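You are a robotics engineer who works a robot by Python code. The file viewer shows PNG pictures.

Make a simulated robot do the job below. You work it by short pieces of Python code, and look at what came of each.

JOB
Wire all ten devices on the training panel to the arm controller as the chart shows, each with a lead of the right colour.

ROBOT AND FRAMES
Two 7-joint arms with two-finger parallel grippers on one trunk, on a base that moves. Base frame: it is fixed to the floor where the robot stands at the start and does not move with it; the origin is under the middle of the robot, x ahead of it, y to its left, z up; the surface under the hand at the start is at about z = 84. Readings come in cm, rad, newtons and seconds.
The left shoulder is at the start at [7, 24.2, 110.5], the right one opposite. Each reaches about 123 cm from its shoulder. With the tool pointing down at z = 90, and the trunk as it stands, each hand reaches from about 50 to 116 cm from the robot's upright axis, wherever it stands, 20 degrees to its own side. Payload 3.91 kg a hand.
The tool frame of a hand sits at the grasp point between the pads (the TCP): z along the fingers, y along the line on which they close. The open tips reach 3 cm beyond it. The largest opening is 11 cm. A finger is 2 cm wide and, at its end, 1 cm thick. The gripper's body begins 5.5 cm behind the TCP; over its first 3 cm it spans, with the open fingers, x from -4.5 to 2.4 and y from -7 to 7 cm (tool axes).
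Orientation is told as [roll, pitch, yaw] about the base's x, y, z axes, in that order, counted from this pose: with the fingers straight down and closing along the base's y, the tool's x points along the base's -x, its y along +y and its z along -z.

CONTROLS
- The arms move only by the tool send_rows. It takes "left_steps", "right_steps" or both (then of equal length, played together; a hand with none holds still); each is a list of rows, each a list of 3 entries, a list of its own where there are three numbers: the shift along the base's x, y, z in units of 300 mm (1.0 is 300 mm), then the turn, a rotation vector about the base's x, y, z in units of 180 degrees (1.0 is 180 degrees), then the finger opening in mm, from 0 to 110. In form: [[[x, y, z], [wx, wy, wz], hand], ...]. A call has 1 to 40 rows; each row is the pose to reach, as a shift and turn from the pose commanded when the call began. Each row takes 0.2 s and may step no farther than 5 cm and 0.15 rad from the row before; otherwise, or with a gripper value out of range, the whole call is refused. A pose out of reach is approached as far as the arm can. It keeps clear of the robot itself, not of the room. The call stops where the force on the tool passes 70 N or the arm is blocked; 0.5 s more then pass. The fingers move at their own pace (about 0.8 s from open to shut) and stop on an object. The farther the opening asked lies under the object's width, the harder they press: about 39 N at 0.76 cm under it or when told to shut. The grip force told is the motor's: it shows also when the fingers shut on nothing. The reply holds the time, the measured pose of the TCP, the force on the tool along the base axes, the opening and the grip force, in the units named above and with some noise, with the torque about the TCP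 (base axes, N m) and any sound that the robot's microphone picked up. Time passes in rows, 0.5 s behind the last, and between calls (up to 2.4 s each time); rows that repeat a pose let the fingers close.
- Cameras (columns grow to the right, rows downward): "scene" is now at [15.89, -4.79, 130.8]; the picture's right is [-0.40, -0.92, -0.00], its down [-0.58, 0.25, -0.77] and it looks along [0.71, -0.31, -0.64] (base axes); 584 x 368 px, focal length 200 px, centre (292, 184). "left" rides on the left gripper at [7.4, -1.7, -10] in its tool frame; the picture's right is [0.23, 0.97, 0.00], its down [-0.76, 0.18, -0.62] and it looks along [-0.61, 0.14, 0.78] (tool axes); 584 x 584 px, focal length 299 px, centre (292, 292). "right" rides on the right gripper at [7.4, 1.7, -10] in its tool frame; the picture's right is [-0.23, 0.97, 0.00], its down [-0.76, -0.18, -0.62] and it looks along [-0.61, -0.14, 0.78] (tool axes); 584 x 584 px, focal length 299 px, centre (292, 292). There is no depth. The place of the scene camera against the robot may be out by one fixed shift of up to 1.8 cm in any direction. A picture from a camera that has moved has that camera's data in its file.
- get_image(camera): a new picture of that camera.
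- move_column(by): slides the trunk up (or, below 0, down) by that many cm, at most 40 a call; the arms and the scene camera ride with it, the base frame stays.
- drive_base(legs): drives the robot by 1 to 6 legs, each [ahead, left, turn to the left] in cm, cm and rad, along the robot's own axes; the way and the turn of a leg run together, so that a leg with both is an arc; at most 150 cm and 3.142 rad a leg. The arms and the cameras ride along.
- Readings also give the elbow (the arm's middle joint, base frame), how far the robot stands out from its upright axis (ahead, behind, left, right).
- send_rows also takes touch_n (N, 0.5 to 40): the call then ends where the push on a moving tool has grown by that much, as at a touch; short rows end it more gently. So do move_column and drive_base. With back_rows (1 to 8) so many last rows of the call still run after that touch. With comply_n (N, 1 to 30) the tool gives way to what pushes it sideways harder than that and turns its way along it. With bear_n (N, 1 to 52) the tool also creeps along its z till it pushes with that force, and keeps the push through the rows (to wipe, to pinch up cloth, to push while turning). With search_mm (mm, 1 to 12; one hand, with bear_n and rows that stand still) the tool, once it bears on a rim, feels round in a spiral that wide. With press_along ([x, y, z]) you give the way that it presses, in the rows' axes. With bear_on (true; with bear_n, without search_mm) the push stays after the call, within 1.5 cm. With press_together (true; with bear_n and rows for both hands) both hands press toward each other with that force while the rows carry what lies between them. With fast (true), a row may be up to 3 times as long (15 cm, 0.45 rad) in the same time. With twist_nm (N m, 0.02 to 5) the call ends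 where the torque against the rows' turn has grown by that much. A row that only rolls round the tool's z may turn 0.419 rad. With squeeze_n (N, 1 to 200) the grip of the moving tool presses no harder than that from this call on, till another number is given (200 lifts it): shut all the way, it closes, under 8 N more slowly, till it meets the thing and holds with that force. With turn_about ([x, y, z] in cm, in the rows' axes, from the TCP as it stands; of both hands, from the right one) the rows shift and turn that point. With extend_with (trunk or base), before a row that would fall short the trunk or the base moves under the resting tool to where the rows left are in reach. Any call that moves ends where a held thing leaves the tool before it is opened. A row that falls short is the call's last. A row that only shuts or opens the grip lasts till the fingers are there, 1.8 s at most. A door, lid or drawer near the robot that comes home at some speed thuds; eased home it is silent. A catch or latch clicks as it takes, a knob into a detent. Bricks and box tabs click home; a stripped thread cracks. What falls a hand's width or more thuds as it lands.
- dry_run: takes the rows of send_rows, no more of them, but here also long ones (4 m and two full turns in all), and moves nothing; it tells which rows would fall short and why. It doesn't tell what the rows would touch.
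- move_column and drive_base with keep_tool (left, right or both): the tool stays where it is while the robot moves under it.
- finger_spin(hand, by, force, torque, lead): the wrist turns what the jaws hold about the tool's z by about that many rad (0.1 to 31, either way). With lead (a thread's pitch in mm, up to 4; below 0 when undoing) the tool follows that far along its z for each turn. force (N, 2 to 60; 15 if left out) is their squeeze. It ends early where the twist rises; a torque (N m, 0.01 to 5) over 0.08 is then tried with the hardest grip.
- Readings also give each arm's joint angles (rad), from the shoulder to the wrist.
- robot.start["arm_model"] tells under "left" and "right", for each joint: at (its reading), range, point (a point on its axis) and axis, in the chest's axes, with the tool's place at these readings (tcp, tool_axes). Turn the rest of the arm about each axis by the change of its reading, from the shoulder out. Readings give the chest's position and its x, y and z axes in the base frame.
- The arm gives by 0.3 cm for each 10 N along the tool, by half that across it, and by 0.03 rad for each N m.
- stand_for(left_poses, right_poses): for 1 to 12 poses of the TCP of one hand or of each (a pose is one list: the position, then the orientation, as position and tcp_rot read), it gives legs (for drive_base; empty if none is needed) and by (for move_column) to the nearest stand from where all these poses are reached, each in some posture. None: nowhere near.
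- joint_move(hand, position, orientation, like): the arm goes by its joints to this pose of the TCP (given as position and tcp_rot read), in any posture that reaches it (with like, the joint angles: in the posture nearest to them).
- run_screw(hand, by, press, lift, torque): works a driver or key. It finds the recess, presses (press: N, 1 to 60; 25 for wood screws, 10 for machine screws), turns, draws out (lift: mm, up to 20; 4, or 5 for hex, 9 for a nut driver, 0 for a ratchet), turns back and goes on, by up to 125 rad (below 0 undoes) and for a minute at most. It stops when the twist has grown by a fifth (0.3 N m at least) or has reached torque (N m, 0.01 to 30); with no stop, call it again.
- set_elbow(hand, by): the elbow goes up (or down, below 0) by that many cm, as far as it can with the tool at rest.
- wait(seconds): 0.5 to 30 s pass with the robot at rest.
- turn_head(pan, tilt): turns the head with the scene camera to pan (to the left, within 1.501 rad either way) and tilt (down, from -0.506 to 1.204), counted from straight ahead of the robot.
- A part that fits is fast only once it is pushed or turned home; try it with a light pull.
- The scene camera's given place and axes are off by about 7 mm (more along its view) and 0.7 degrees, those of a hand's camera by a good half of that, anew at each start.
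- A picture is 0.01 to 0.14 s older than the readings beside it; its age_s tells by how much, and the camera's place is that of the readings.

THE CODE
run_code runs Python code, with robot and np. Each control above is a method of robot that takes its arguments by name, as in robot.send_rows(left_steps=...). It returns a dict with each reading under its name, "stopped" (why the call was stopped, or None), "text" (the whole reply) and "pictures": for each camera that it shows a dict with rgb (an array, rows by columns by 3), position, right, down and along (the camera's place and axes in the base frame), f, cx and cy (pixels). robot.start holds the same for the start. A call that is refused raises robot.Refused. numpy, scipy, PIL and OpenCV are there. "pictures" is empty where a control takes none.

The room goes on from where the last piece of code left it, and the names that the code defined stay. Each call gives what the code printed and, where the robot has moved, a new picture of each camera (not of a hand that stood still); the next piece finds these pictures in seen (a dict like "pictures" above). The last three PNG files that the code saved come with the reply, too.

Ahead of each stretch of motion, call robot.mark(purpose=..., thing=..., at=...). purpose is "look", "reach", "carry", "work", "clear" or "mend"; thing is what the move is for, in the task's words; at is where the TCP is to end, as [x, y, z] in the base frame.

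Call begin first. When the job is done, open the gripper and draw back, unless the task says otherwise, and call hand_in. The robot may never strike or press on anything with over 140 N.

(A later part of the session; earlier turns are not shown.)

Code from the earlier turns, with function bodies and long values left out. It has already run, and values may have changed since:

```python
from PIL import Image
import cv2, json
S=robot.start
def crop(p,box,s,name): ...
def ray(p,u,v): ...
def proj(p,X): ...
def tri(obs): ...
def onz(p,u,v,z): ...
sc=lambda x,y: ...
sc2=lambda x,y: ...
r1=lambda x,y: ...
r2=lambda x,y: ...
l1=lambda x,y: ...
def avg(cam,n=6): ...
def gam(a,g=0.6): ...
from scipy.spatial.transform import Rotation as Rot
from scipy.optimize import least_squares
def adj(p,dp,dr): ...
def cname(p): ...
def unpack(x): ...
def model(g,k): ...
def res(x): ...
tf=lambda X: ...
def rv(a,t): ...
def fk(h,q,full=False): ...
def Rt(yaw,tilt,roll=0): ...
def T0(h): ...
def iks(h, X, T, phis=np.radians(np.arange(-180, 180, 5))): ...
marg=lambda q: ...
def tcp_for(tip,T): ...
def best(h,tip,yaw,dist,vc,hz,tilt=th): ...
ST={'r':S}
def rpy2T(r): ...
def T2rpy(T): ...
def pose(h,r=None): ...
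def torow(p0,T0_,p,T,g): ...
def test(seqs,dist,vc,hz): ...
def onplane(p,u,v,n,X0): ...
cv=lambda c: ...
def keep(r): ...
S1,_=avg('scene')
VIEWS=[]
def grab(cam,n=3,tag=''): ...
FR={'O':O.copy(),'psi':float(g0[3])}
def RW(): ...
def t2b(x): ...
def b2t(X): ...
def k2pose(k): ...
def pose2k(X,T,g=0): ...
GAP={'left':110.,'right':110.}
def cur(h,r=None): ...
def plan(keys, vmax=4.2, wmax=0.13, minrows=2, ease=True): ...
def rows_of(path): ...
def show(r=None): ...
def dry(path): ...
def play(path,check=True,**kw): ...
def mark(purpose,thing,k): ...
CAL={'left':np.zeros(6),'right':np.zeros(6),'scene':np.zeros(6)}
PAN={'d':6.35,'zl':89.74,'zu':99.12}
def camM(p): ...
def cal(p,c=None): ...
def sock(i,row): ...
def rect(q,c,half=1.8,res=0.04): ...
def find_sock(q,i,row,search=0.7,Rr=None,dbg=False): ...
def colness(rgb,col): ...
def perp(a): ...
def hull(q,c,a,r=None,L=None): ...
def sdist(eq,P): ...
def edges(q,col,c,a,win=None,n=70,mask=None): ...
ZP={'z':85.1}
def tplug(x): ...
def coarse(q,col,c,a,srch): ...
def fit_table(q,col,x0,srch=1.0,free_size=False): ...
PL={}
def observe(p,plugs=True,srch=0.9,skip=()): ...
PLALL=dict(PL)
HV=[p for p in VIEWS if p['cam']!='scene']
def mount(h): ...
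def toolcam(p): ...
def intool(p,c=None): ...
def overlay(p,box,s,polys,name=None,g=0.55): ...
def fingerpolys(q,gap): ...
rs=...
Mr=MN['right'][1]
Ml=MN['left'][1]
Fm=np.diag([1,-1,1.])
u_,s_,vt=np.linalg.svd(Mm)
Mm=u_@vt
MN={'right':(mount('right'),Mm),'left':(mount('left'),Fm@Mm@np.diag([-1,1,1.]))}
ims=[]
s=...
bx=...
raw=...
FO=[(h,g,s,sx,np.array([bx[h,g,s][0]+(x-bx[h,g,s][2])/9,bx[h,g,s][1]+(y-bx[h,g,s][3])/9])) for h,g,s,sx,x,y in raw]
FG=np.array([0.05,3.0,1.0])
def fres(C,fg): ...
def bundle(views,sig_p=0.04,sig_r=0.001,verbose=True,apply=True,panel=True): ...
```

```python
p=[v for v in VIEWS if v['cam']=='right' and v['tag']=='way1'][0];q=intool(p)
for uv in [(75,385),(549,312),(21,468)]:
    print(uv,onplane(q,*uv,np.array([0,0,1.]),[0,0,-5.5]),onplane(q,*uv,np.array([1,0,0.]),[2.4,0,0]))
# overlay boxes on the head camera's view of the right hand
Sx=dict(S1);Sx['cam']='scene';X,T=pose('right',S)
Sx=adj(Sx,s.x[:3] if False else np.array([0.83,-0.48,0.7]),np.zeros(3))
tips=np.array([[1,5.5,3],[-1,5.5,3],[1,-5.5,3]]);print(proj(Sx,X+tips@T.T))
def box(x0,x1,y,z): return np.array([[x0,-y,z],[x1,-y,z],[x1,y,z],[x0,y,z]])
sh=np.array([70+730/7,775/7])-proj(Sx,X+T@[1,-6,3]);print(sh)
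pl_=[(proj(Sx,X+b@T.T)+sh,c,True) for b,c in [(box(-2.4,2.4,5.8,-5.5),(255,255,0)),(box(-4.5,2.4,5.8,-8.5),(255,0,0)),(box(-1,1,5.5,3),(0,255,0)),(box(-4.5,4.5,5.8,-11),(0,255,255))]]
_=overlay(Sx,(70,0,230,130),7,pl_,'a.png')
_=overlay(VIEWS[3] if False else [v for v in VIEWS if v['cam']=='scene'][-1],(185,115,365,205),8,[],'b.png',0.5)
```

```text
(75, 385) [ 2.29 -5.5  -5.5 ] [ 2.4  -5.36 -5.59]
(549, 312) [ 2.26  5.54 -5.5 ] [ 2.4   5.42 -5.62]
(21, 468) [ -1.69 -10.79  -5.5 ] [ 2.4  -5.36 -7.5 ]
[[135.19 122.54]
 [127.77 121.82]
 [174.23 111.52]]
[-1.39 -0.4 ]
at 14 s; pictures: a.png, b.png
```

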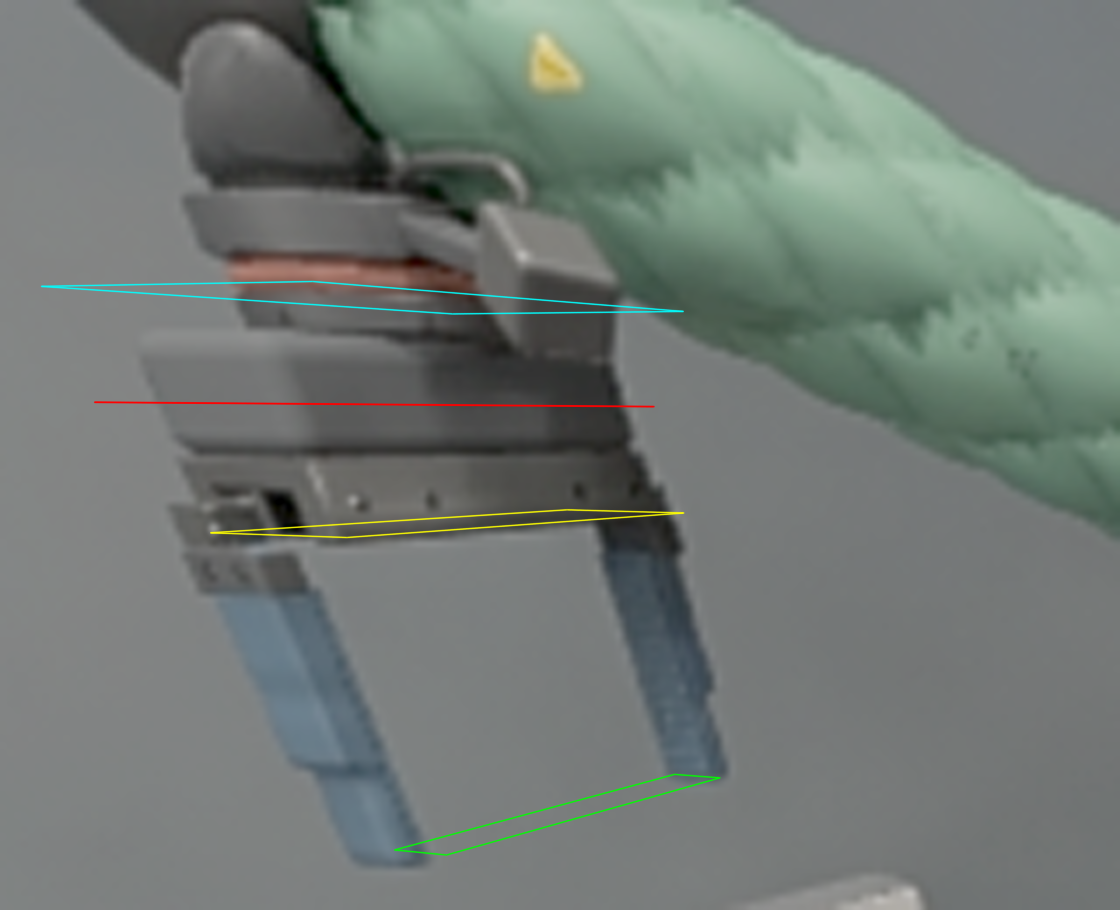

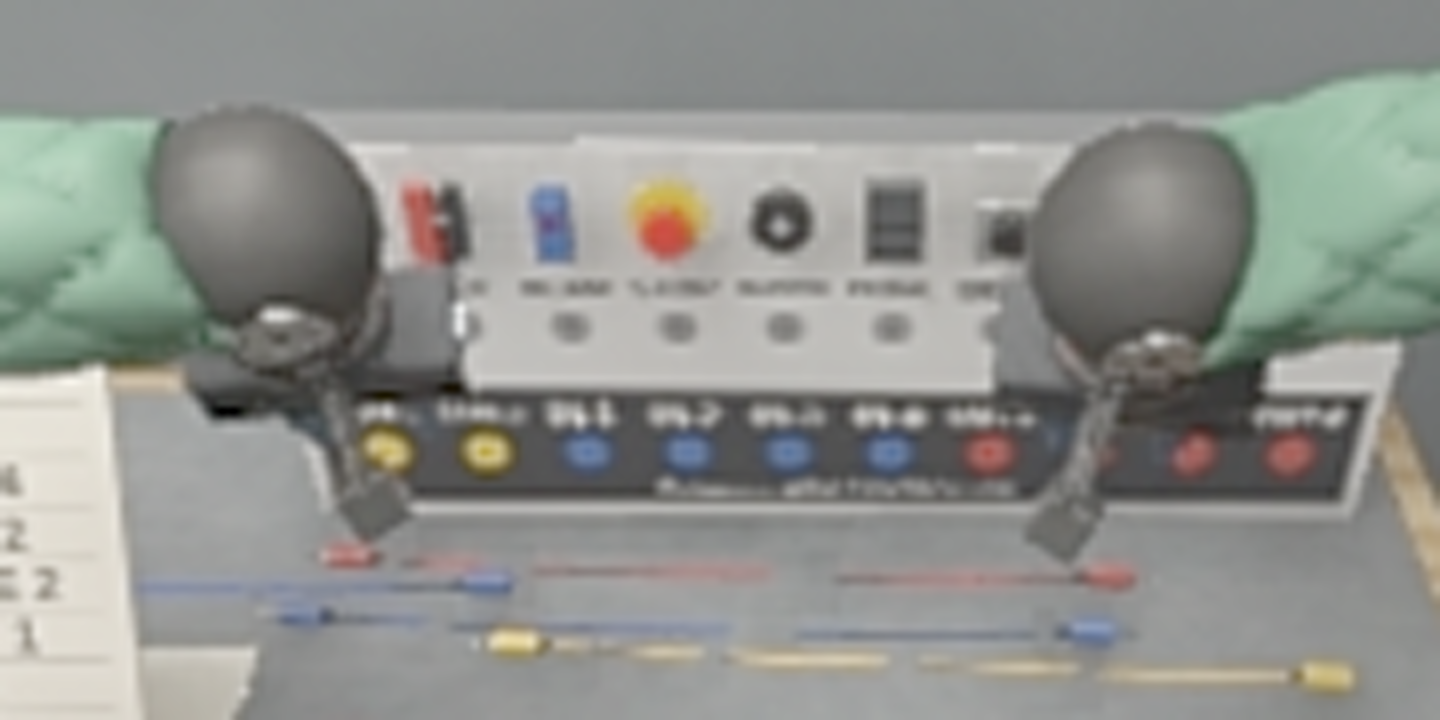

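```python
CP={}
def sync(hands=('left','right'),n=1):
    for h in hands:
        p,_=avg(h,n);p['cam']=h;p['gap']=ST['r'][h+'_finger_gap'];p['tag']=''
        u_,s_,vt=np.linalg.svd(camM(p));T=u_@vt@MN[h][1].T
        p['X']=np.array(p['position'])-T@MN[h][0];p['T']=T;CP[h]=p
def pose(h,r=None): return CP[h]['X'],CP[h]['T']
def play(path,check=True,n=2,**kw):
    if check:
        t=dry(path)
        if 'every row' not in t: raise RuntimeError(t)
    r=keep(robot.send_rows(**rows_of(path),**kw))
    for h in path: GAP[h]=float(np.clip(path[h][-1][6],0,110))
    sync(n=n);return r
def show(r=None):
    r=r or ST['r']
    print('t',r.get('t'),'stopped',r['stopped'])
    for h in['left','right']:
        print(h,cur(h)[:6],'gap',r[h+'_finger_gap'],'grip',r[h+'_gripper_force'],'F',np.array(r[h+'_ft_force'])@RW(),'q',np.array(r[h+'_joint angles']),'elb',b2t(r[h+'_elbow']).round())
    ex={k:v for k,v in r.items() if k not in S and 'joints allow' not in k}
    if ex: print('EXTRA',ex)
sync();show()
TILT=50.
def graspkey(x,yaw=None,gap=22,fwd=0.2,up=0.23,du=0,tilt=None):
    yaw=x[3] if yaw is None else yaw
    a=np.array([np.cos(np.radians(x[3])),np.sin(np.radians(x[3])),0])
    return np.r_[x[:3]+a*fwd+[du,0,up],yaw,tilt or TILT,0,gap]
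gL=graspkey(PL['red1L'],78,du=-0.1);gR=graspkey(PL['red1R'],-88)
pL=gL+[-1.2,0,3.5,-7,-3,0,0];pR=gR+[-1.2,0,3.5,8,-3,0,0]
pa=plan({'left':[[-10,28,95,45,43,0,28],pL],'right':[[-11,-16,95,-50,43,0,28],pR]})
print(len(pa['left']));print(pa['left'][:,:5]);
mark('reach','red lead',gL)
play(pa);show()
```

```text
t 13.9 stopped None
left [-17.25  22.47 105.04  10.05  34.58  -0.34] gap 4.01 grip 0.1 F [ 0.13 -0.38 -0.6 ] q [ 1.53  0.91 -1.7   2.06  0.86 -1.33  1.45] elb [-54.  64. 130.]
right [-18.23 -13.52 105.22 -10.16  34.98  -0.15] gap 4.01 grip 0.0 F [-0.62  0.84 -0.1 ] q [ 1.79  0.69 -2.    2.06 -2.21  1.26 -1.42] elb [-47. -56. 140.]
12
[[-16.51  23.02 104.07  13.21  35.46]
 [-15.2   24.01 102.34  18.96  37.03]
 [-13.94  24.97 100.64  24.71  38.52]
 [-12.73  25.89  98.98  30.47  39.92]
 [-11.59  26.76  97.37  36.22  41.23]
 [-10.53  27.59  95.8   41.98  42.42]
 [ -9.54  28.36  94.29  47.73  43.5 ]
 [ -8.6   29.1   92.81  53.49  44.51]
 [ -7.72  29.8   91.38  59.23  45.43]
 [ -6.91  30.46  90.01  64.98  46.26]
 [ -6.39  30.88  89.08  68.99  46.77]
 [ -6.15  31.08  88.63  71.    47.  ]]
t 17.0 stopped None
left [-6.18 31.15 88.59 70.88 47.07  0.09] gap 2.2 grip 0.0 F [-0.36  0.72  0.6 ] q [ 1.3   0.59 -1.7   1.45  0.69 -1.75  2.19] elb [-45.  51. 120.]
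right [ -7.34 -17.26  88.63 -79.71  47.21  -0.02] gap 2.21 grip 0.0 F [-0.47 -0.48  0.  ] q [ 1.47  0.32 -1.98  1.33 -2.08  1.77 -0.65] elb [-38. -38. 126.]
at 17 s; pictures: scene, right, left
```

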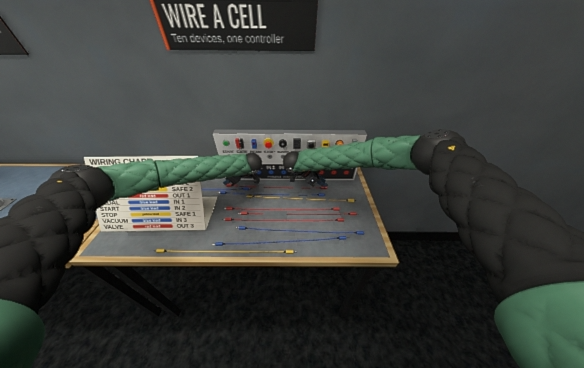

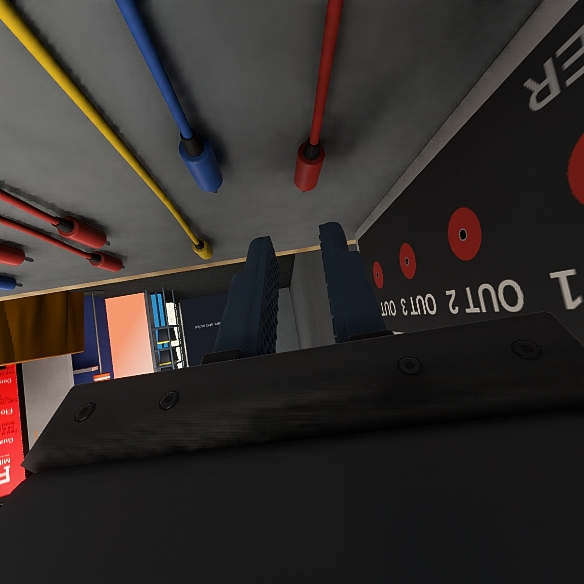

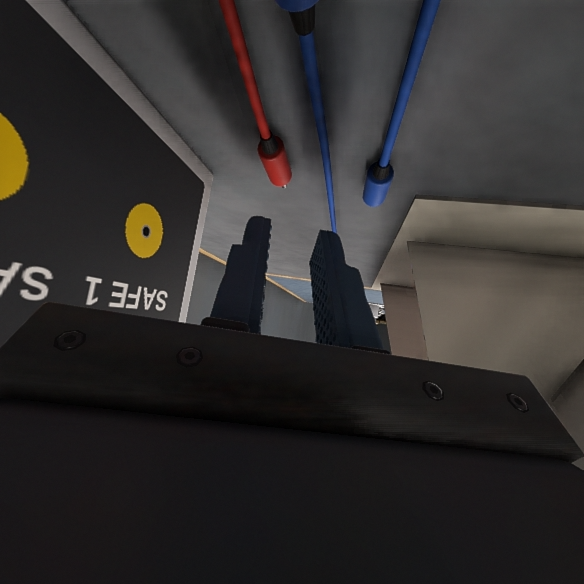

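```python
def addview(h,tag,**kw):
    p=CP[h];p['tag']=tag;observe(p,**kw);HV.append(p);return p
def chart_dist(P):
    # distance of table-frame points to the chart (convex prism)
    P=np.atleast_2d(P);poly=np.array([[-31,84.3],[-17,110.6],[-12.3,84.3]]);d=[]
    for p in P:
        x=p[[0,2]];dd=[];ins=True
        for i in range(3):
            a,b=poly[i],poly[(i+1)%3];t=np.clip((x-a)@(b-a)/((b-a)@(b-a)),0,1);dd.append(np.linalg.norm(x-a-t*(b-a)))
            if (b-a)[0]*(x-a)[1]-(b-a)[1]*(x-a)[0]>0: ins=False
        d.append(np.hypot(0 if ins else min(dd),max(34.4-p[1],0,p[1]-76.5)))
    return np.array(d)
def armclear(h,k=None,elb=None):
    k=cur(h) if k is None else k;X,T=k2pose(k);W=b2t(X-19*T[:,2]);E=b2t(ST['r'][h+'_elbow']) if elb is None else elb
    return chart_dist(W+np.linspace(0,1,30)[:,None]*(E-W)).min()
for h in ['left','right']:
    sync((h,),4);p=addview(h,'pre1',srch=0.6);print(h,list(p['obs']))
    for k in ['red1L','red1R','blue2L','blue2R']:
        d=fit_table(cal(p),k[0],PL[k],0.6)
        if d: print('  ',k,d['x']-PL[k],d['n'],round(d['rms'],2))
bundle(HV)
print(armclear('left'))
ims=[]
for h,k in [('left','red1L'),('right','red1R')]:
    p=CP[h];q=cal(p);c=proj(q,t2b(PL[k][:3])).astype(int);d=fit_table(q,'r',PL[k],0.6);print(k,PL[k],d['x'])
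    ims.append(overlay(p,(c[0]-35,c[1]-40,c[0]+35,c[1]+40),9,[(hull(q,*tplug(PL[k]))[0],(255,255,0),True)]+[([e],(0,255,0),False) for e in d['E']]))
Image.fromarray(np.hstack(ims)).save('a.png')
```

```text
left [(0, 'l')]
   red1L [-0.03 -0.35  0.    0.08] 46 0.2
   blue2L [ 0.13 -0.36  0.   -0.23] 44 0.25
right [(7, 'l'), (8, 'l'), (9, 'l'), 'red1R', 'y1R', 'r2R', 'r3R']
   red1R [ 0.18  0.29  0.   -0.13] 52 0.22
   blue2R [0.3  0.22 0.   0.33] 45 0.23
left [-0.06  0.2   0.18 -0.3   0.22  0.11] sd [0.02 0.04 0.04 0.08 0.07 0.06]
right [-0.34  0.    0.03 -0.01  0.08  0.12] sd [0.02 0.04 0.04 0.07 0.06 0.06]
panel [73.8561, -44.1132, -0.3384, 6.3863, 89.5234, 98.991, 84.74, 0.0858, 2.9985, 0.9787] sd [0.043, 0.033, 0.001, 0.006, 0.047, 0.044, 0.05, 0.016, 0.053, 0.011] finger rms 0.41
   right stand 13 rms 0.21 [-0.05  0.01 -0.01 -0.09 -0.01 -0.02]
   left stand 25 rms 0.18 [ 0.02 -0.    0.01 -0.01  0.02  0.01]
   right way1 13 rms 0.08 [ 0.02 -0.03  0.04  0.03  0.02  0.05]
   left way1 10 rms 0.05 [ 0.   -0.01  0.    0.02 -0.01  0.01]
   left start 8 rms 0.10 [-0.04 -0.07  0.02 -0.02  0.    0.06]
   right start 17 rms 0.07 [ 0.   -0.03 -0.02  0.    0.05 -0.06]
   left pre1 1 rms 0.03 [-0.04  0.04 -0.01 -0.01 -0.02 -0.01]
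   right pre1 7 rms 0.10 [-0.06  0.01 -0.02  0.01 -0.04 -0.08]
7.904581308752323
red1L [-4.84 30.94 84.74 88.2 ] [-4.81 30.88 84.74 88.3 ]
red1R [ -6.36 -17.04  84.74 -91.8 ] [ -6.28 -17.1   84.74 -92.48]
at 17 s; pictures: a.png
```

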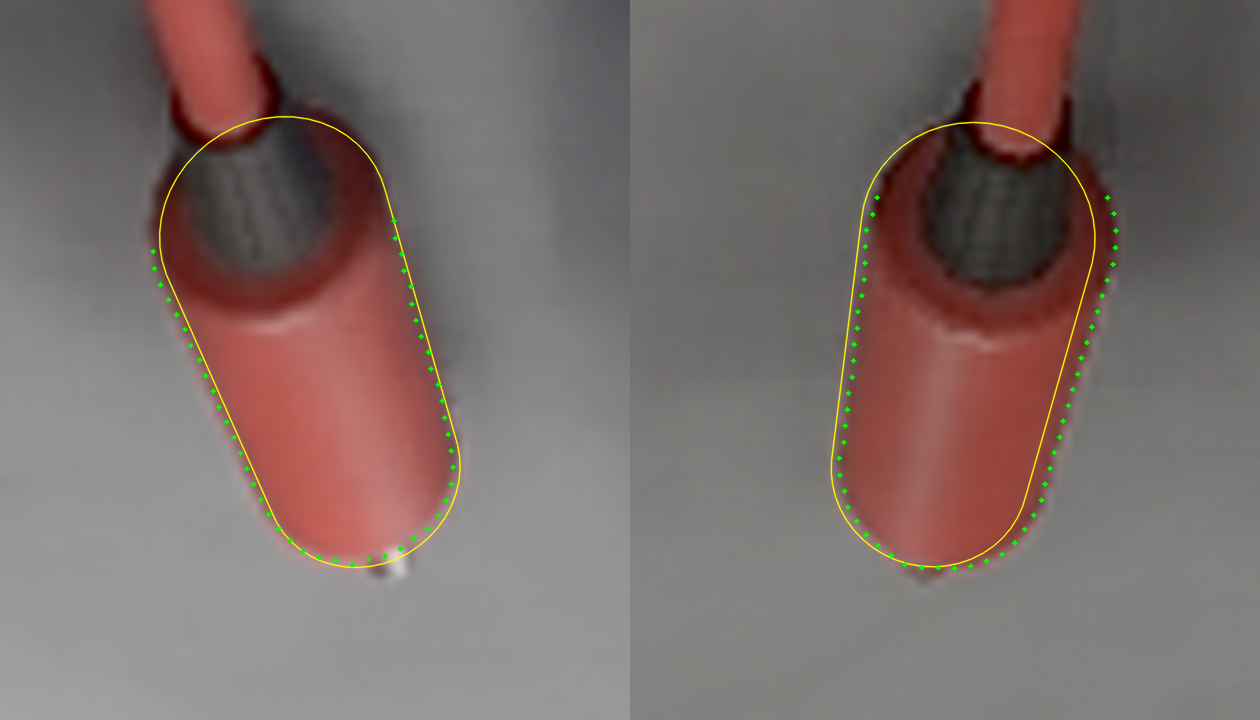

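```python
def locate(h,k,srch=0.7):
    d=fit_table(cal(CP[h]),k[0],PL[k],srch)
    print(k,'seen',d['x'],'shift',d['x']-PL[k],d['n'],round(d['rms'],2));return d['x']
xL=locate('left','red1L');xR=locate('right','red1R')
gL=graspkey(xL,78,du=-0.12,up=0.25);gR=graspkey(xR,-88.5,up=0.25)
pa=plan({'left':[gL+[-0.1,0,1.6,-1,0,0,0],gL],'right':[gR+[-0.1,0,1.6,1,0,0,0],gR]},vmax=1.0,wmax=0.05)
print(len(pa['left']))
play(pa,touch_n=5);show();print(gL,gR,armclear('left'))
```

```text
red1L seen [-4.81 30.88 84.74 88.3 ] shift [ 0.03 -0.06  0.    0.1 ] 48 0.2
red1R seen [ -6.28 -17.1   84.74 -92.48] shift [ 0.08 -0.06  0.   -0.68] 54 0.5
7
t 19.2 stopped None
left [-4.85 31.04 85.07 77.82 49.99  0.06] gap 2.2 grip 0.1 F [-0.88 -0.52  0.3 ] q [ 1.26  0.51 -1.69  1.3   0.67 -1.79  2.25] elb [-44.  47. 117.]
right [ -6.45 -17.18  85.07 -88.51  49.83  -0.13] gap 2.21 grip 0.1 F [-0.47 -0.17  0.2 ] q [ 1.41  0.24 -1.98  1.15 -2.05  1.81 -0.6 ] elb [-38. -34. 123.]
[-4.92 31.08 84.99 78.   50.    0.   22.  ] [ -6.29 -17.3   84.99 -88.5   50.     0.    22.  ] 7.219916704835205
at 19 s; pictures: scene, right, left
```

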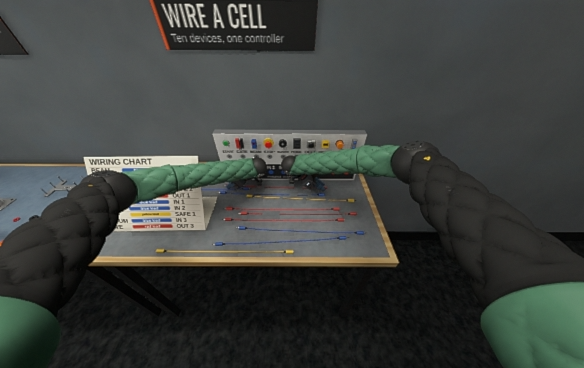

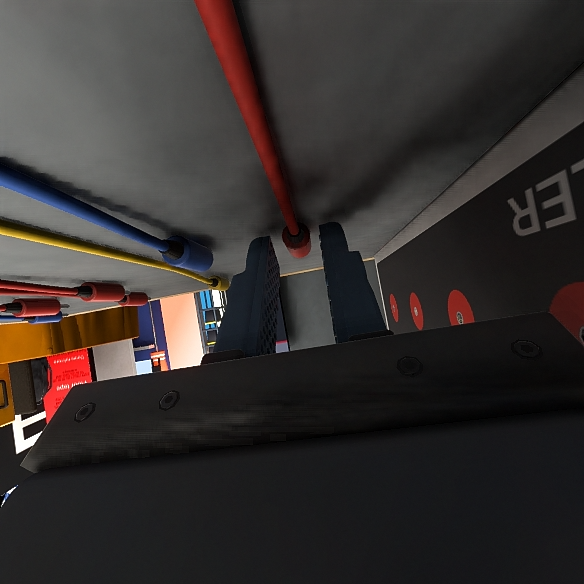

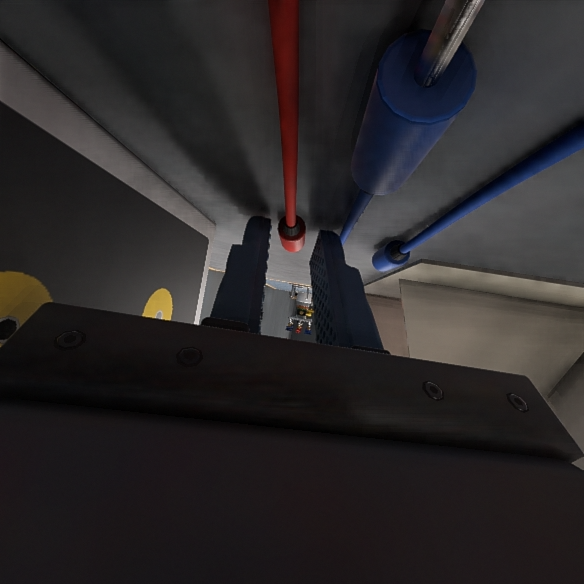

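```python
def fit_height(h,x0,col):
    q=cal(CP[h]);x=np.array(x0,float)
    for it in range(3):
        E=edges(q,col,*tplug(x))
        s=least_squares(lambda z:np.r_[sdist(hull(q,*tplug(z))[1],E),(z-x0)/[0.3,0.3,1,6]*0.3],x,loss='soft_l1',f_scale=0.3,x_scale=[.1,.1,.1,2]);x=s.x
    return x,E
ims=[]
for h,x0 in [('left',xL),('right',xR)]:
    x,E=fit_height(h,x0,'r');print(h,x,x-x0,len(E),cur(h)[:3]-x[:3])
    q=cal(CP[h]);ims.append(overlay(CP[h],(245,205,345,285),7,[(hull(q,*tplug(x))[0],(255,255,0),True)]+fingerpolys(intool(CP[h]),CP[h]['gap']+0.17)+[([e],(0,255,0),False) for e in E],g=0.5))
Image.fromarray(np.hstack(ims)).save('a.png')
```

```text
left [-4.86 30.98 84.77 87.37] [-0.05  0.1   0.03 -0.93] 40 [0.02 0.06 0.3 ]
right [ -6.4  -16.58  84.87 -91.75] [-0.12  0.51  0.13  0.72] 46 [-0.05 -0.6   0.2 ]
at 19 s; pictures: a.png
```

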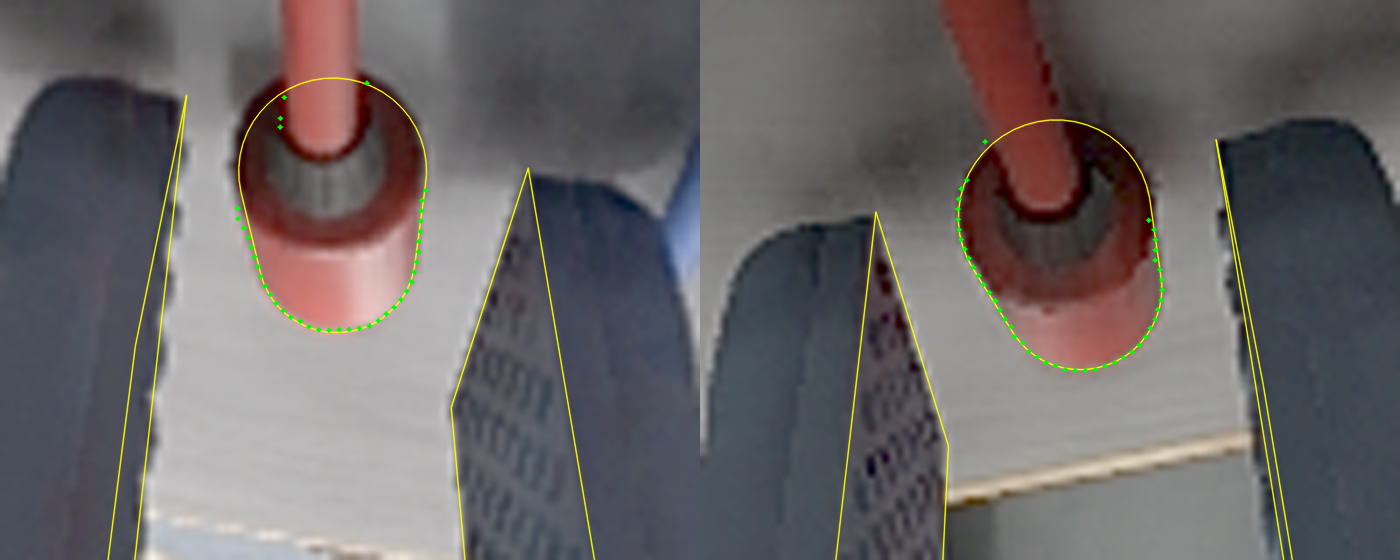

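```python
def shut(hs,dz=0,g=0):
    pa={h:np.array([np.r_[cur(h)[:6]+[0,0,dz,0,0,0],GAP[h]],np.r_[cur(h)[:6]+[0,0,dz,0,0,0],g]]) if dz else np.array([np.r_[cur(h)[:6],g]]) for h in hs}
    return play(pa,check=False)
shut(['left','right'],-0.07);show()
G0={h:CP[h] for h in CP}
ims=[overlay(CP[h],(245,205,345,285),7,fingerpolys(intool(CP[h]),CP[h]['gap']+0.17),g=0.5) for h in ['left','right']]
Image.fromarray(np.hstack(ims)).save('a.png')
```

```text
t 19.9 stopped None
left [-4.76 30.92 84.92 78.26 49.86 -0.01] gap 1.18 grip 38.4 F [-0.37 -0.45  0.  ] q [ 1.25  0.5  -1.69  1.29  0.68 -1.79  2.25] elb [-43.  47. 117.]
right [ -6.45 -17.16  85.04 -88.47  49.86  -0.16] gap 1.13 grip 38.7 F [-0.27  1.07  0.4 ] q [ 1.41  0.24 -1.98  1.14 -2.05  1.81 -0.6 ] elb [-38. -34. 123.]
at 20 s; pictures: scene, right, left, a.png
```

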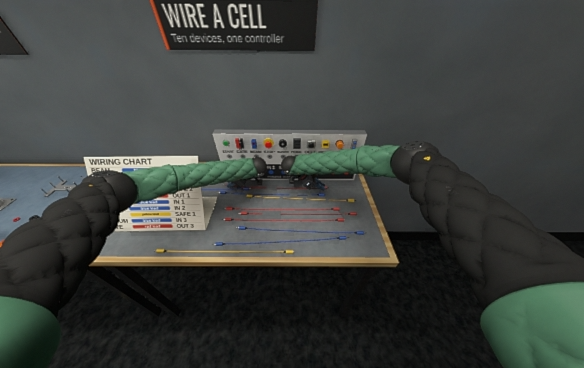

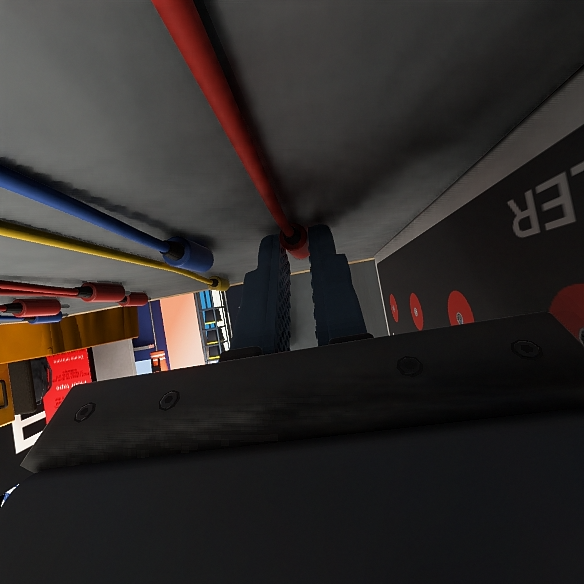

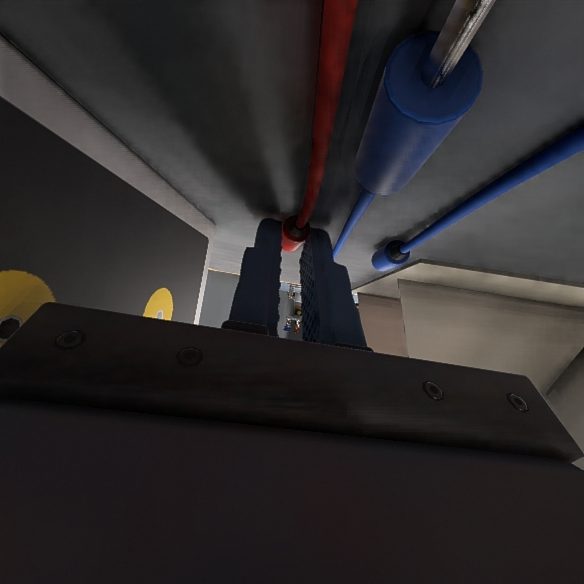

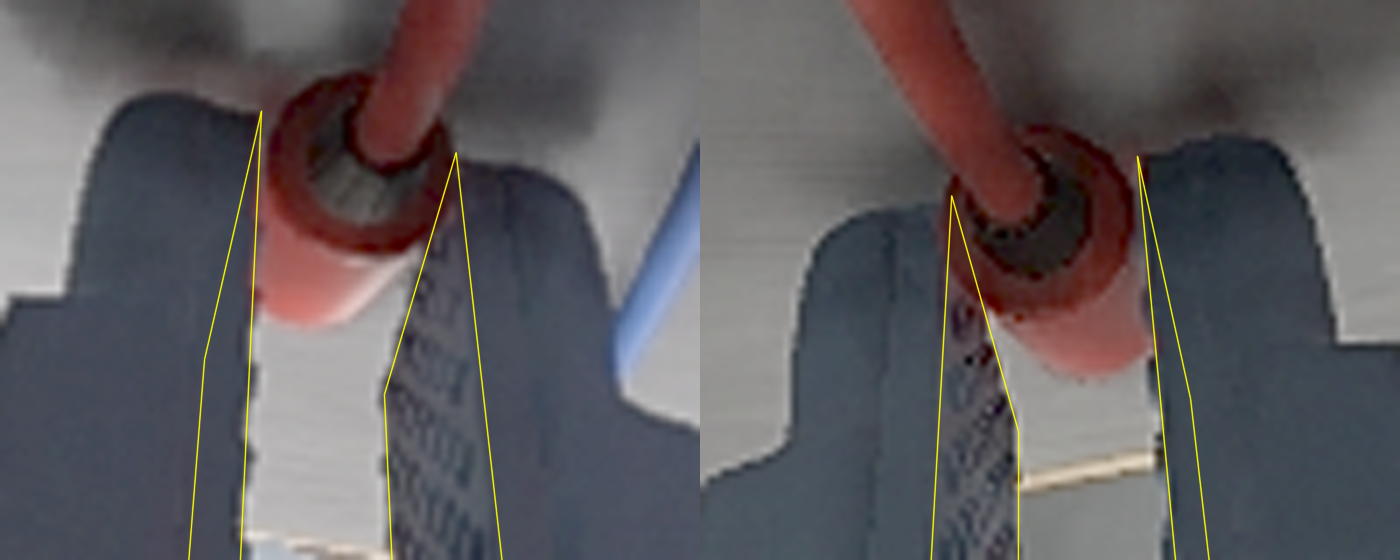

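```python
PICK={'left':(xL.copy(),G0['left']),'right':(xR.copy(),G0['right'])}
cL,cR=cur('left'),cur('right')
pa=plan({'left':[[-5.6,30,87.5,73,50,0,0],[-9,21,95,45,50,0,0],[-8,0,99.5,5,50,0,0]],
         'right':[[-6.9,-17.2,87.5,-82,50,0,0],[-10,-19,93,-50,50,0,0],[-8,-24,92,-5,50,0,0]]},vmax=3.5)
print(len(pa['left']))
mark('carry','red lead',[-1,cv(6),99.2,0,50,0])
play(pa);show()
ims=[overlay(CP[h],(245,205,345,285),7,fingerpolys(intool(CP[h]),CP[h]['gap']+0.17),g=0.5) for h in ['left','right']]
Image.fromarray(np.hstack(ims)).save('a.png')
sp,_=avg('scene',4);crop(gam(sp['rgb'],0.7),(200,120,400,260),7,'b.png')
```

```text
13
t 23.9 stopped None
left [-8.    0.06 99.56  4.77 50.27  0.13] gap 1.17 grip 38.3 F [0.02 0.54 0.4 ] q [ 1.48  0.46 -1.81  1.78  0.5  -1.3   1.68] elb [-40.  45. 128.]
right [ -7.89 -24.04  91.83  -5.18  49.63   0.36] gap 1.12 grip 38.6 F [0.33 0.86 0.3 ] q [ 1.64  0.73 -2.19  1.83 -2.75  0.95 -1.29] elb [-48. -59. 134.]
at 24 s; pictures: scene, right, left, a.png, b.png
```

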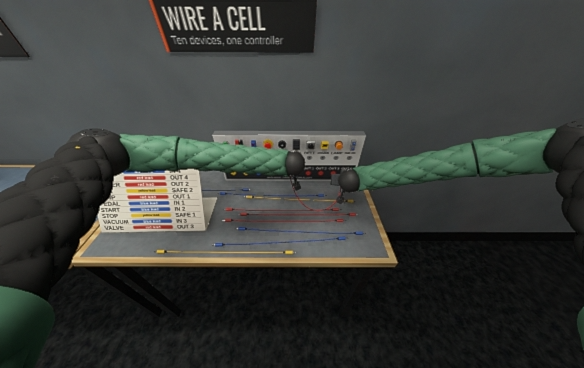

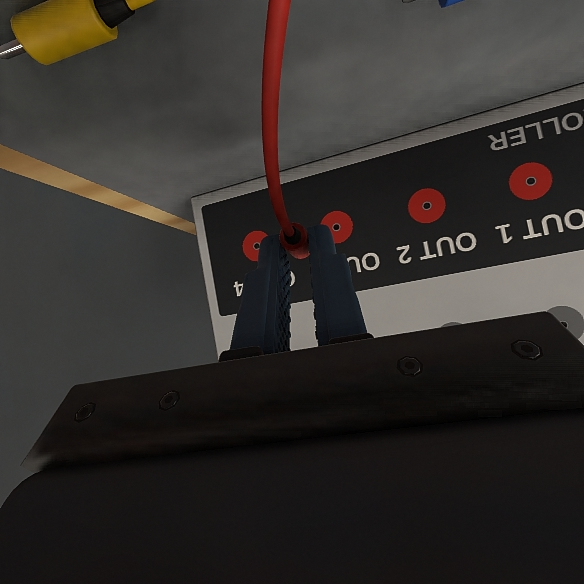

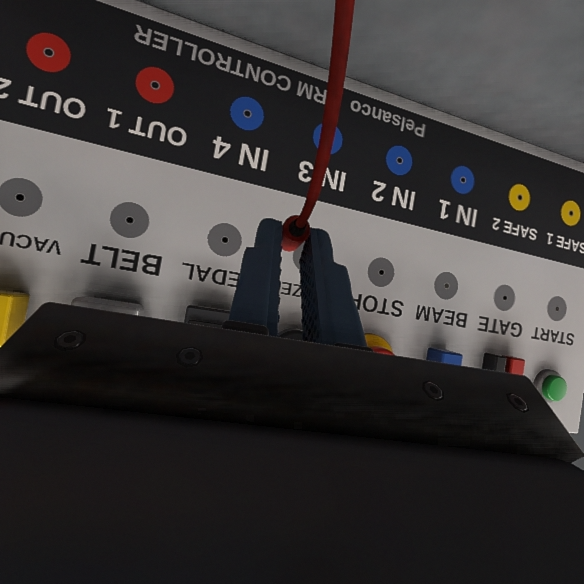

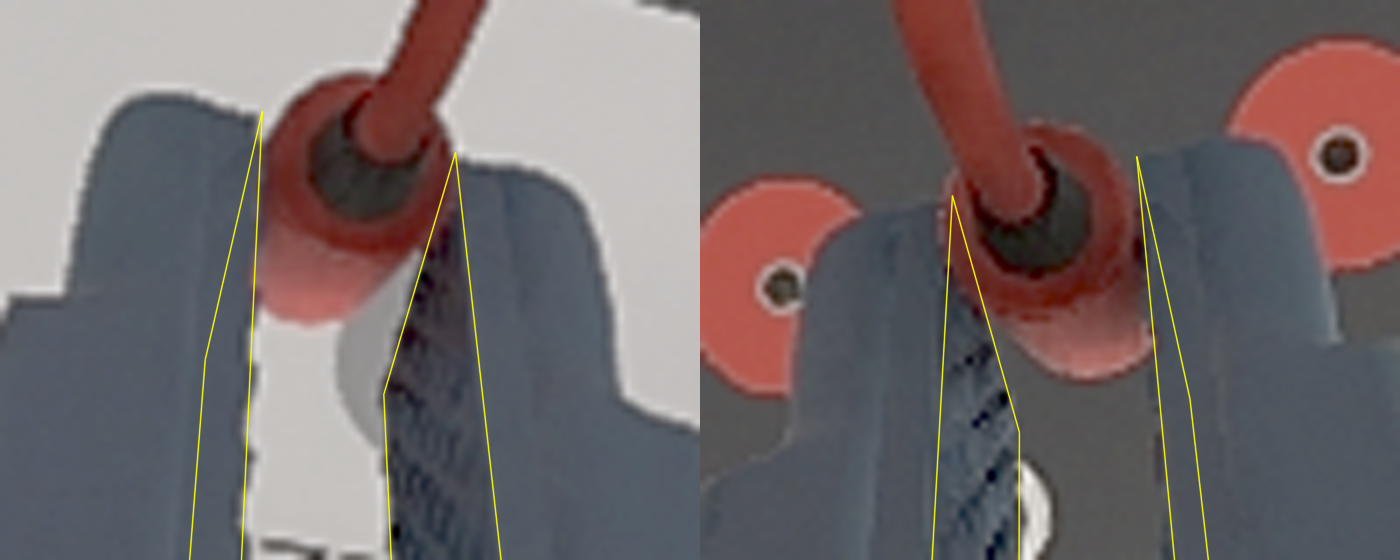

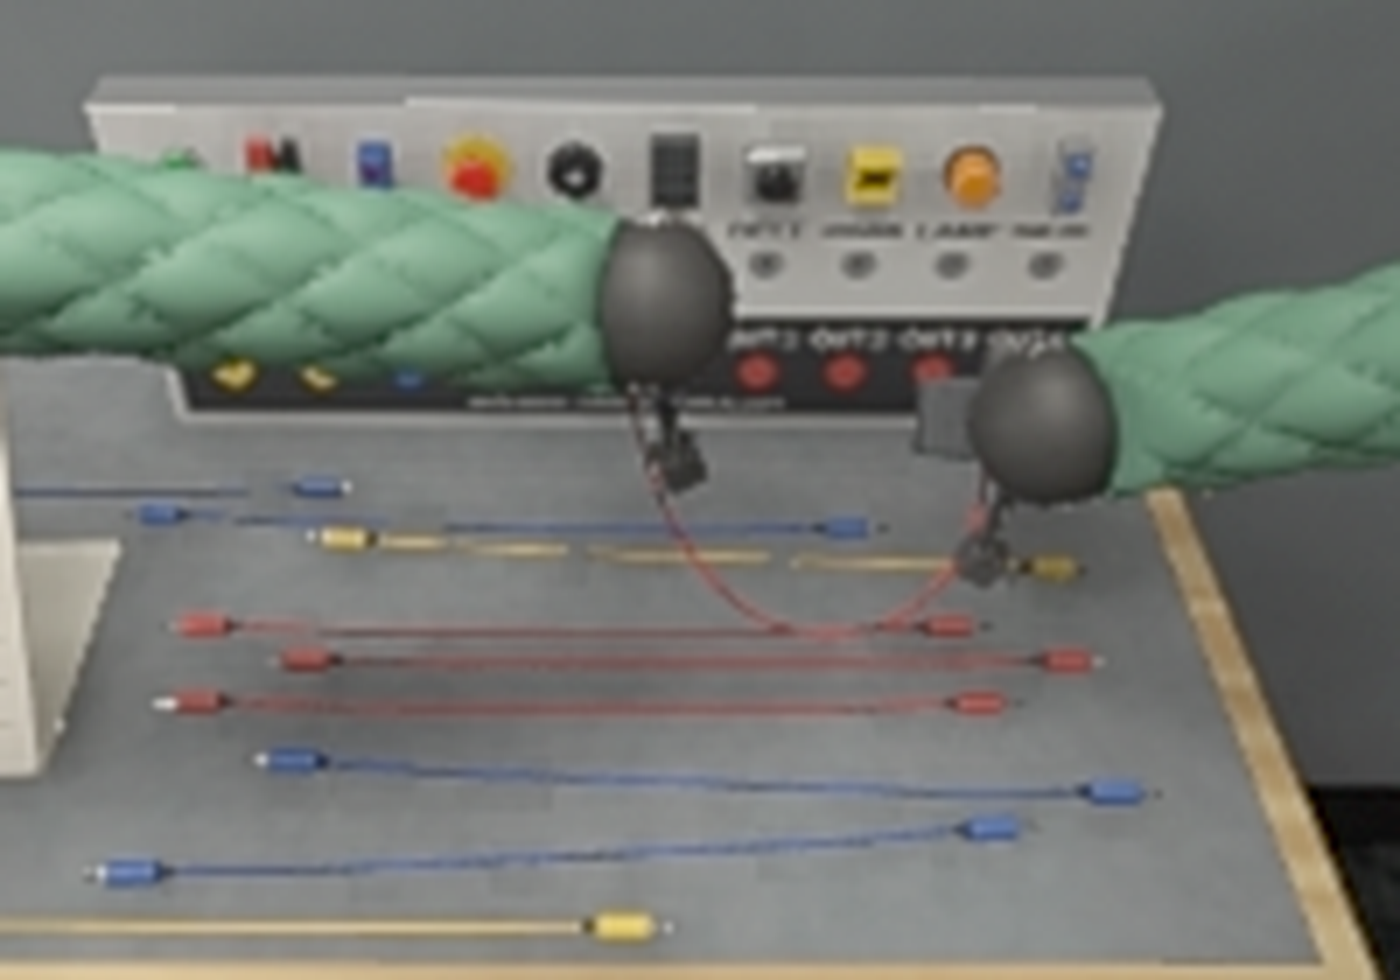

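```python
from scipy.optimize import minimize
ZT=84.14
def rod(A,a,B,b,lg,Lw=43.4,N=24,init=None):
    # A,B tails; a,b unit directions in which the cord leaves; lg gravity length
    A,B,a,b=[np.asarray(x,float) for x in(A,B,a,b)];l=Lw/N
    if init is None:
        t=np.linspace(0,1,N+1)[:,None];m=Lw*1.3
        init=(2*t**3-3*t**2+1)*A+(t**3-2*t**2+t)*a*m+(-2*t**3+3*t**2)*B-(t**3-t**2)*b*m
    def E(x):
        P=np.vstack([A-a*l,A,x.reshape(-1,3),B,B-b*l]);e=np.diff(P,axis=0);n=np.linalg.norm(e,axis=1);g=np.zeros_like(P)
        ks=20.;en=0.5*ks*((n-l)**2).sum();f=(ks*(n-l)/n)[:,None]*e;g[1:]+=f;g[:-1]-=f
        c=P[2:]-2*P[1:-1]+P[:-2];w=np.ones(len(c));w[[0,-1]]=2;kb=w[:,None]/l**3;en+=0.5*(kb*c**2).sum();g[2:]+=kb*c;g[1:-1]-=2*kb*c;g[:-2]+=kb*c
        en+=(P[:,2]-ZT).sum()*l/lg**3;g[:,2]+=l/lg**3
        pen=np.minimum(P[:,2]-ZT-0.2,0);en+=0.5*(pen**2).sum();g[:,2]+=pen
        return en*100,g[2:-2].ravel()*100
    s=minimize(E,init[1:-1].ravel(),jac=True,method='L-BFGS-B',options=dict(maxiter=6000,ftol=1e-13,gtol=1e-7))
    return np.vstack([A,s.x.reshape(-1,3),B])
def tail(k):
    a=np.array([np.cos(np.radians(k[3])),np.sin(np.radians(k[3])),0]);return k[:3]-a*2.45-[0,0,0.25],-a
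# scene camera calibration from the plugs and sockets
sp['cam']='scene'
so={'y1L':(345,539),'y1R':(1052,568),'r2L':(203,626),'r2R':(948,626),'r3L':(305,660),'r3R':(1066,661),'r4R':(980,703),'blue2L':(160,515),'blue2R':(845,528),'blue1R':(320,488),'b3R':(1117,793),'b4R':(993,829),(6,'u'):(766,264),(9,'u'):(1045,266),(6,'l'):(758,372),(7,'l'):(845,373)}
def calscene(p,so):
    X=t2b(np.array([PLALL[k][:3] if isinstance(k,str) else sock(*k) for k in so]));uv=np.array(list(so.values()))
    s=least_squares(lambda c:np.r_[(proj(cal(p,c),X)-uv).ravel()/0.3,c[:3]/1.2,c[3:]/0.012],np.zeros(6));print(s.x,np.sqrt(np.mean(s.fun**2)));return s.x
CAL['scene']=calscene(sp,{k:(200+x/7,120+y/7) for k,(x,y) in so.items()})
A_,a_=tail(cur('left'));B_,b_=tail(cur('right'))
cols=[(255,255,0),(0,255,0),(0,255,255),(255,0,255)];Ps=[rod(A_,a_,B_,b_,lg) for lg in(6,7.5,9,12)]
for P in Ps: print(P[:,0].min(),P[:,2].min())
_=overlay(sp,(270,150,370,230),12,[(proj(cal(sp),t2b(P)),c,False) for P,c in zip(Ps,cols)],'a.png',0.7)
ims=[]
for h in ['left','right']:
    q=cal(CP[h]);ims.append(overlay(CP[h],(220,0,400,270),3,[(proj(q,t2b(P[:7] if h=='left' else P[-7:])),c,False) for P,c in zip(Ps,cols)]))
Image.fromarray(np.hstack(ims)).save('b.png')
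```

```text
[ 0.4  -0.78  0.1   0.    0.01 -0.  ] 0.46835768756713125
-19.211151154245798 84.30041139593646
-20.0400741324801 84.31929960416888
-20.405576989333944 84.33988550850323
-23.729613548443794 88.00031145250975
at 24 s; pictures: a.png, b.png
```

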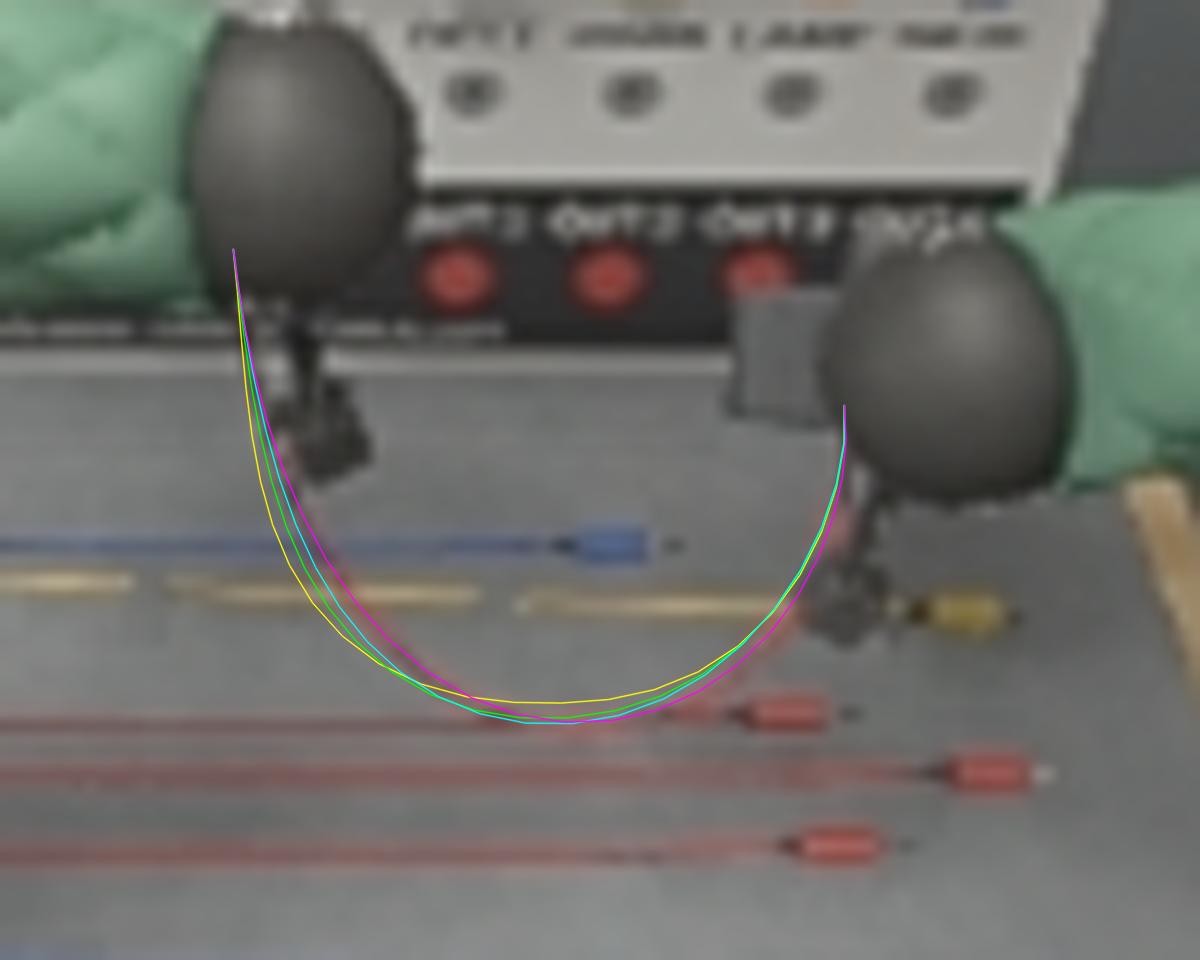

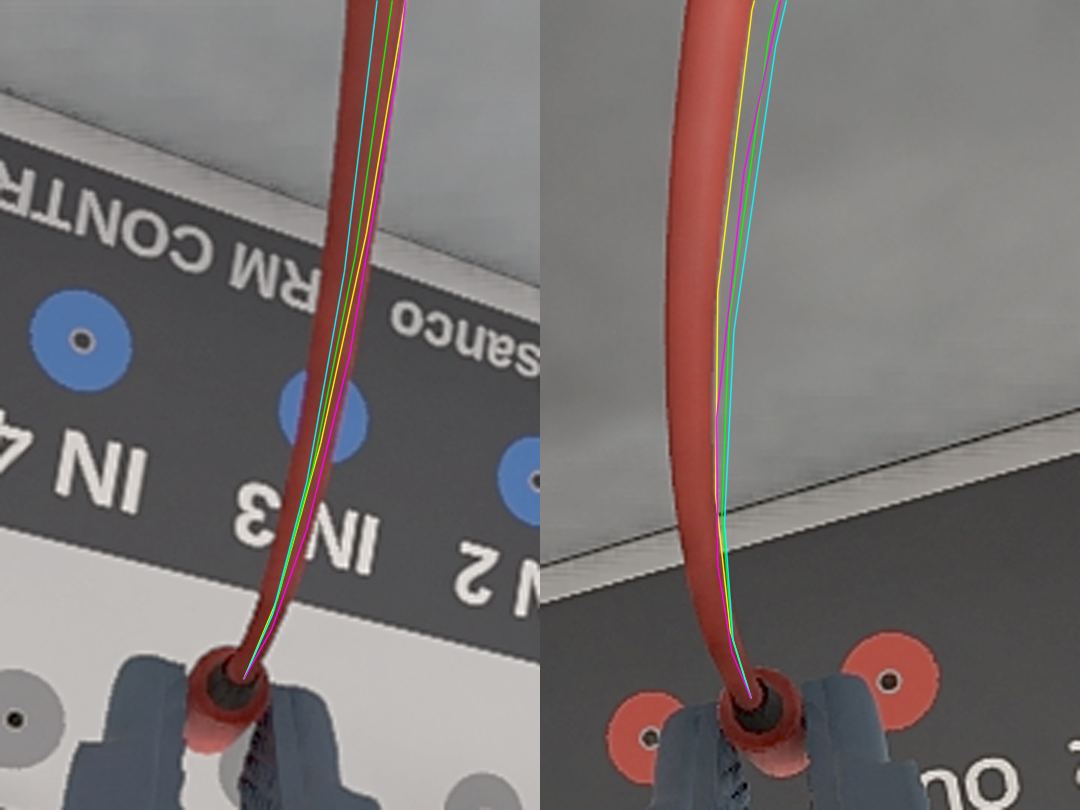

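```python
CON={'VALVE':(9,8,'r'),'LAMP':(8,6,'r'),'BELT':(6,9,'r'),'BUZZER':(4,7,'r'),'VACUUM':(7,4,'b'),'PEDAL':(5,2,'b'),'BEAM':(2,5,'b'),'START':(0,3,'b'),'STOP':(3,0,'y'),'GATE':(1,1,'y')}
LOOP={}
for n,(cu,cl,col) in CON.items():
    LOOP[n]=rod(sock(cu,'u')+[-3.6,0.3*(n=='GATE'),0],[-1,0,0],sock(cl,'l')+[-3.6,0,0],[-1,0,0],11.5)
    print(n,LOOP[n][:,0].min().round(1),LOOP[n][:,2].min().round(1))
print(LOOP['BUZZER'][::2].round(1))
CC={'r':(220,40,40),'b':(40,80,230),'y':(200,170,0)}
def topview(names,fn):
    im=np.full((560,1300,3),255,np.uint8);f=lambda P:np.round(np.c_[(50-P[:,1])*14,(1-P[:,0])*14]).astype(np.int32)
    for k in PL:
        if k[-1]=='L' and k[:-1]+'R' in PL: cv2.polylines(im,[f(np.array([PL[k][:3],PL[k[:-1]+'R'][:3]]))],False,CC[k[0]],1)
        a=np.array([np.cos(np.radians(PL[k][3])),np.sin(np.radians(PL[k][3])),0]);cv2.polylines(im,[f(np.array([PL[k][:3]-1.3*a,PL[k][:3]+1.3*a]))],False,CC[k[0]],14)
    for n in names:
        P=f(LOOP[n]);cv2.polylines(im,[P],False,CC[CON[n][2]],3);cv2.putText(im,n,tuple(int(v) for v in P[0]-[25,10]),0,0.5,(0,0,0))
    Image.fromarray(im).save(fn)
topview(CON,'a.png')
```

```text
VALVE -19.8 84.6
LAMP -18.6 84.8
BELT -17.4 85.6
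BUZZER -17.4 85.6
VACUUM -17.4 85.6
PEDAL -17.4 85.6
BEAM -17.4 85.6
START -17.4 85.6
STOP -17.4 85.6
GATE -21.3 84.9
[[ -3.6   3.2  99. ]
 [ -7.1   3.2  98.2]
 [-10.3   3.   96.5]
 [-13.    2.4  94.1]
 [-15.2   1.2  91.6]
 [-16.7  -0.8  89. ]
 [-17.4  -3.7  87. ]
 [-17.1  -7.1  85.8]
 [-15.6 -10.4  85.7]
 [-13.3 -13.   86.4]
 [-10.4 -14.8  87.7]
 [ -7.1 -15.7  88.9]
 [ -3.6 -16.   89.5]]
at 24 s; pictures: a.png
```

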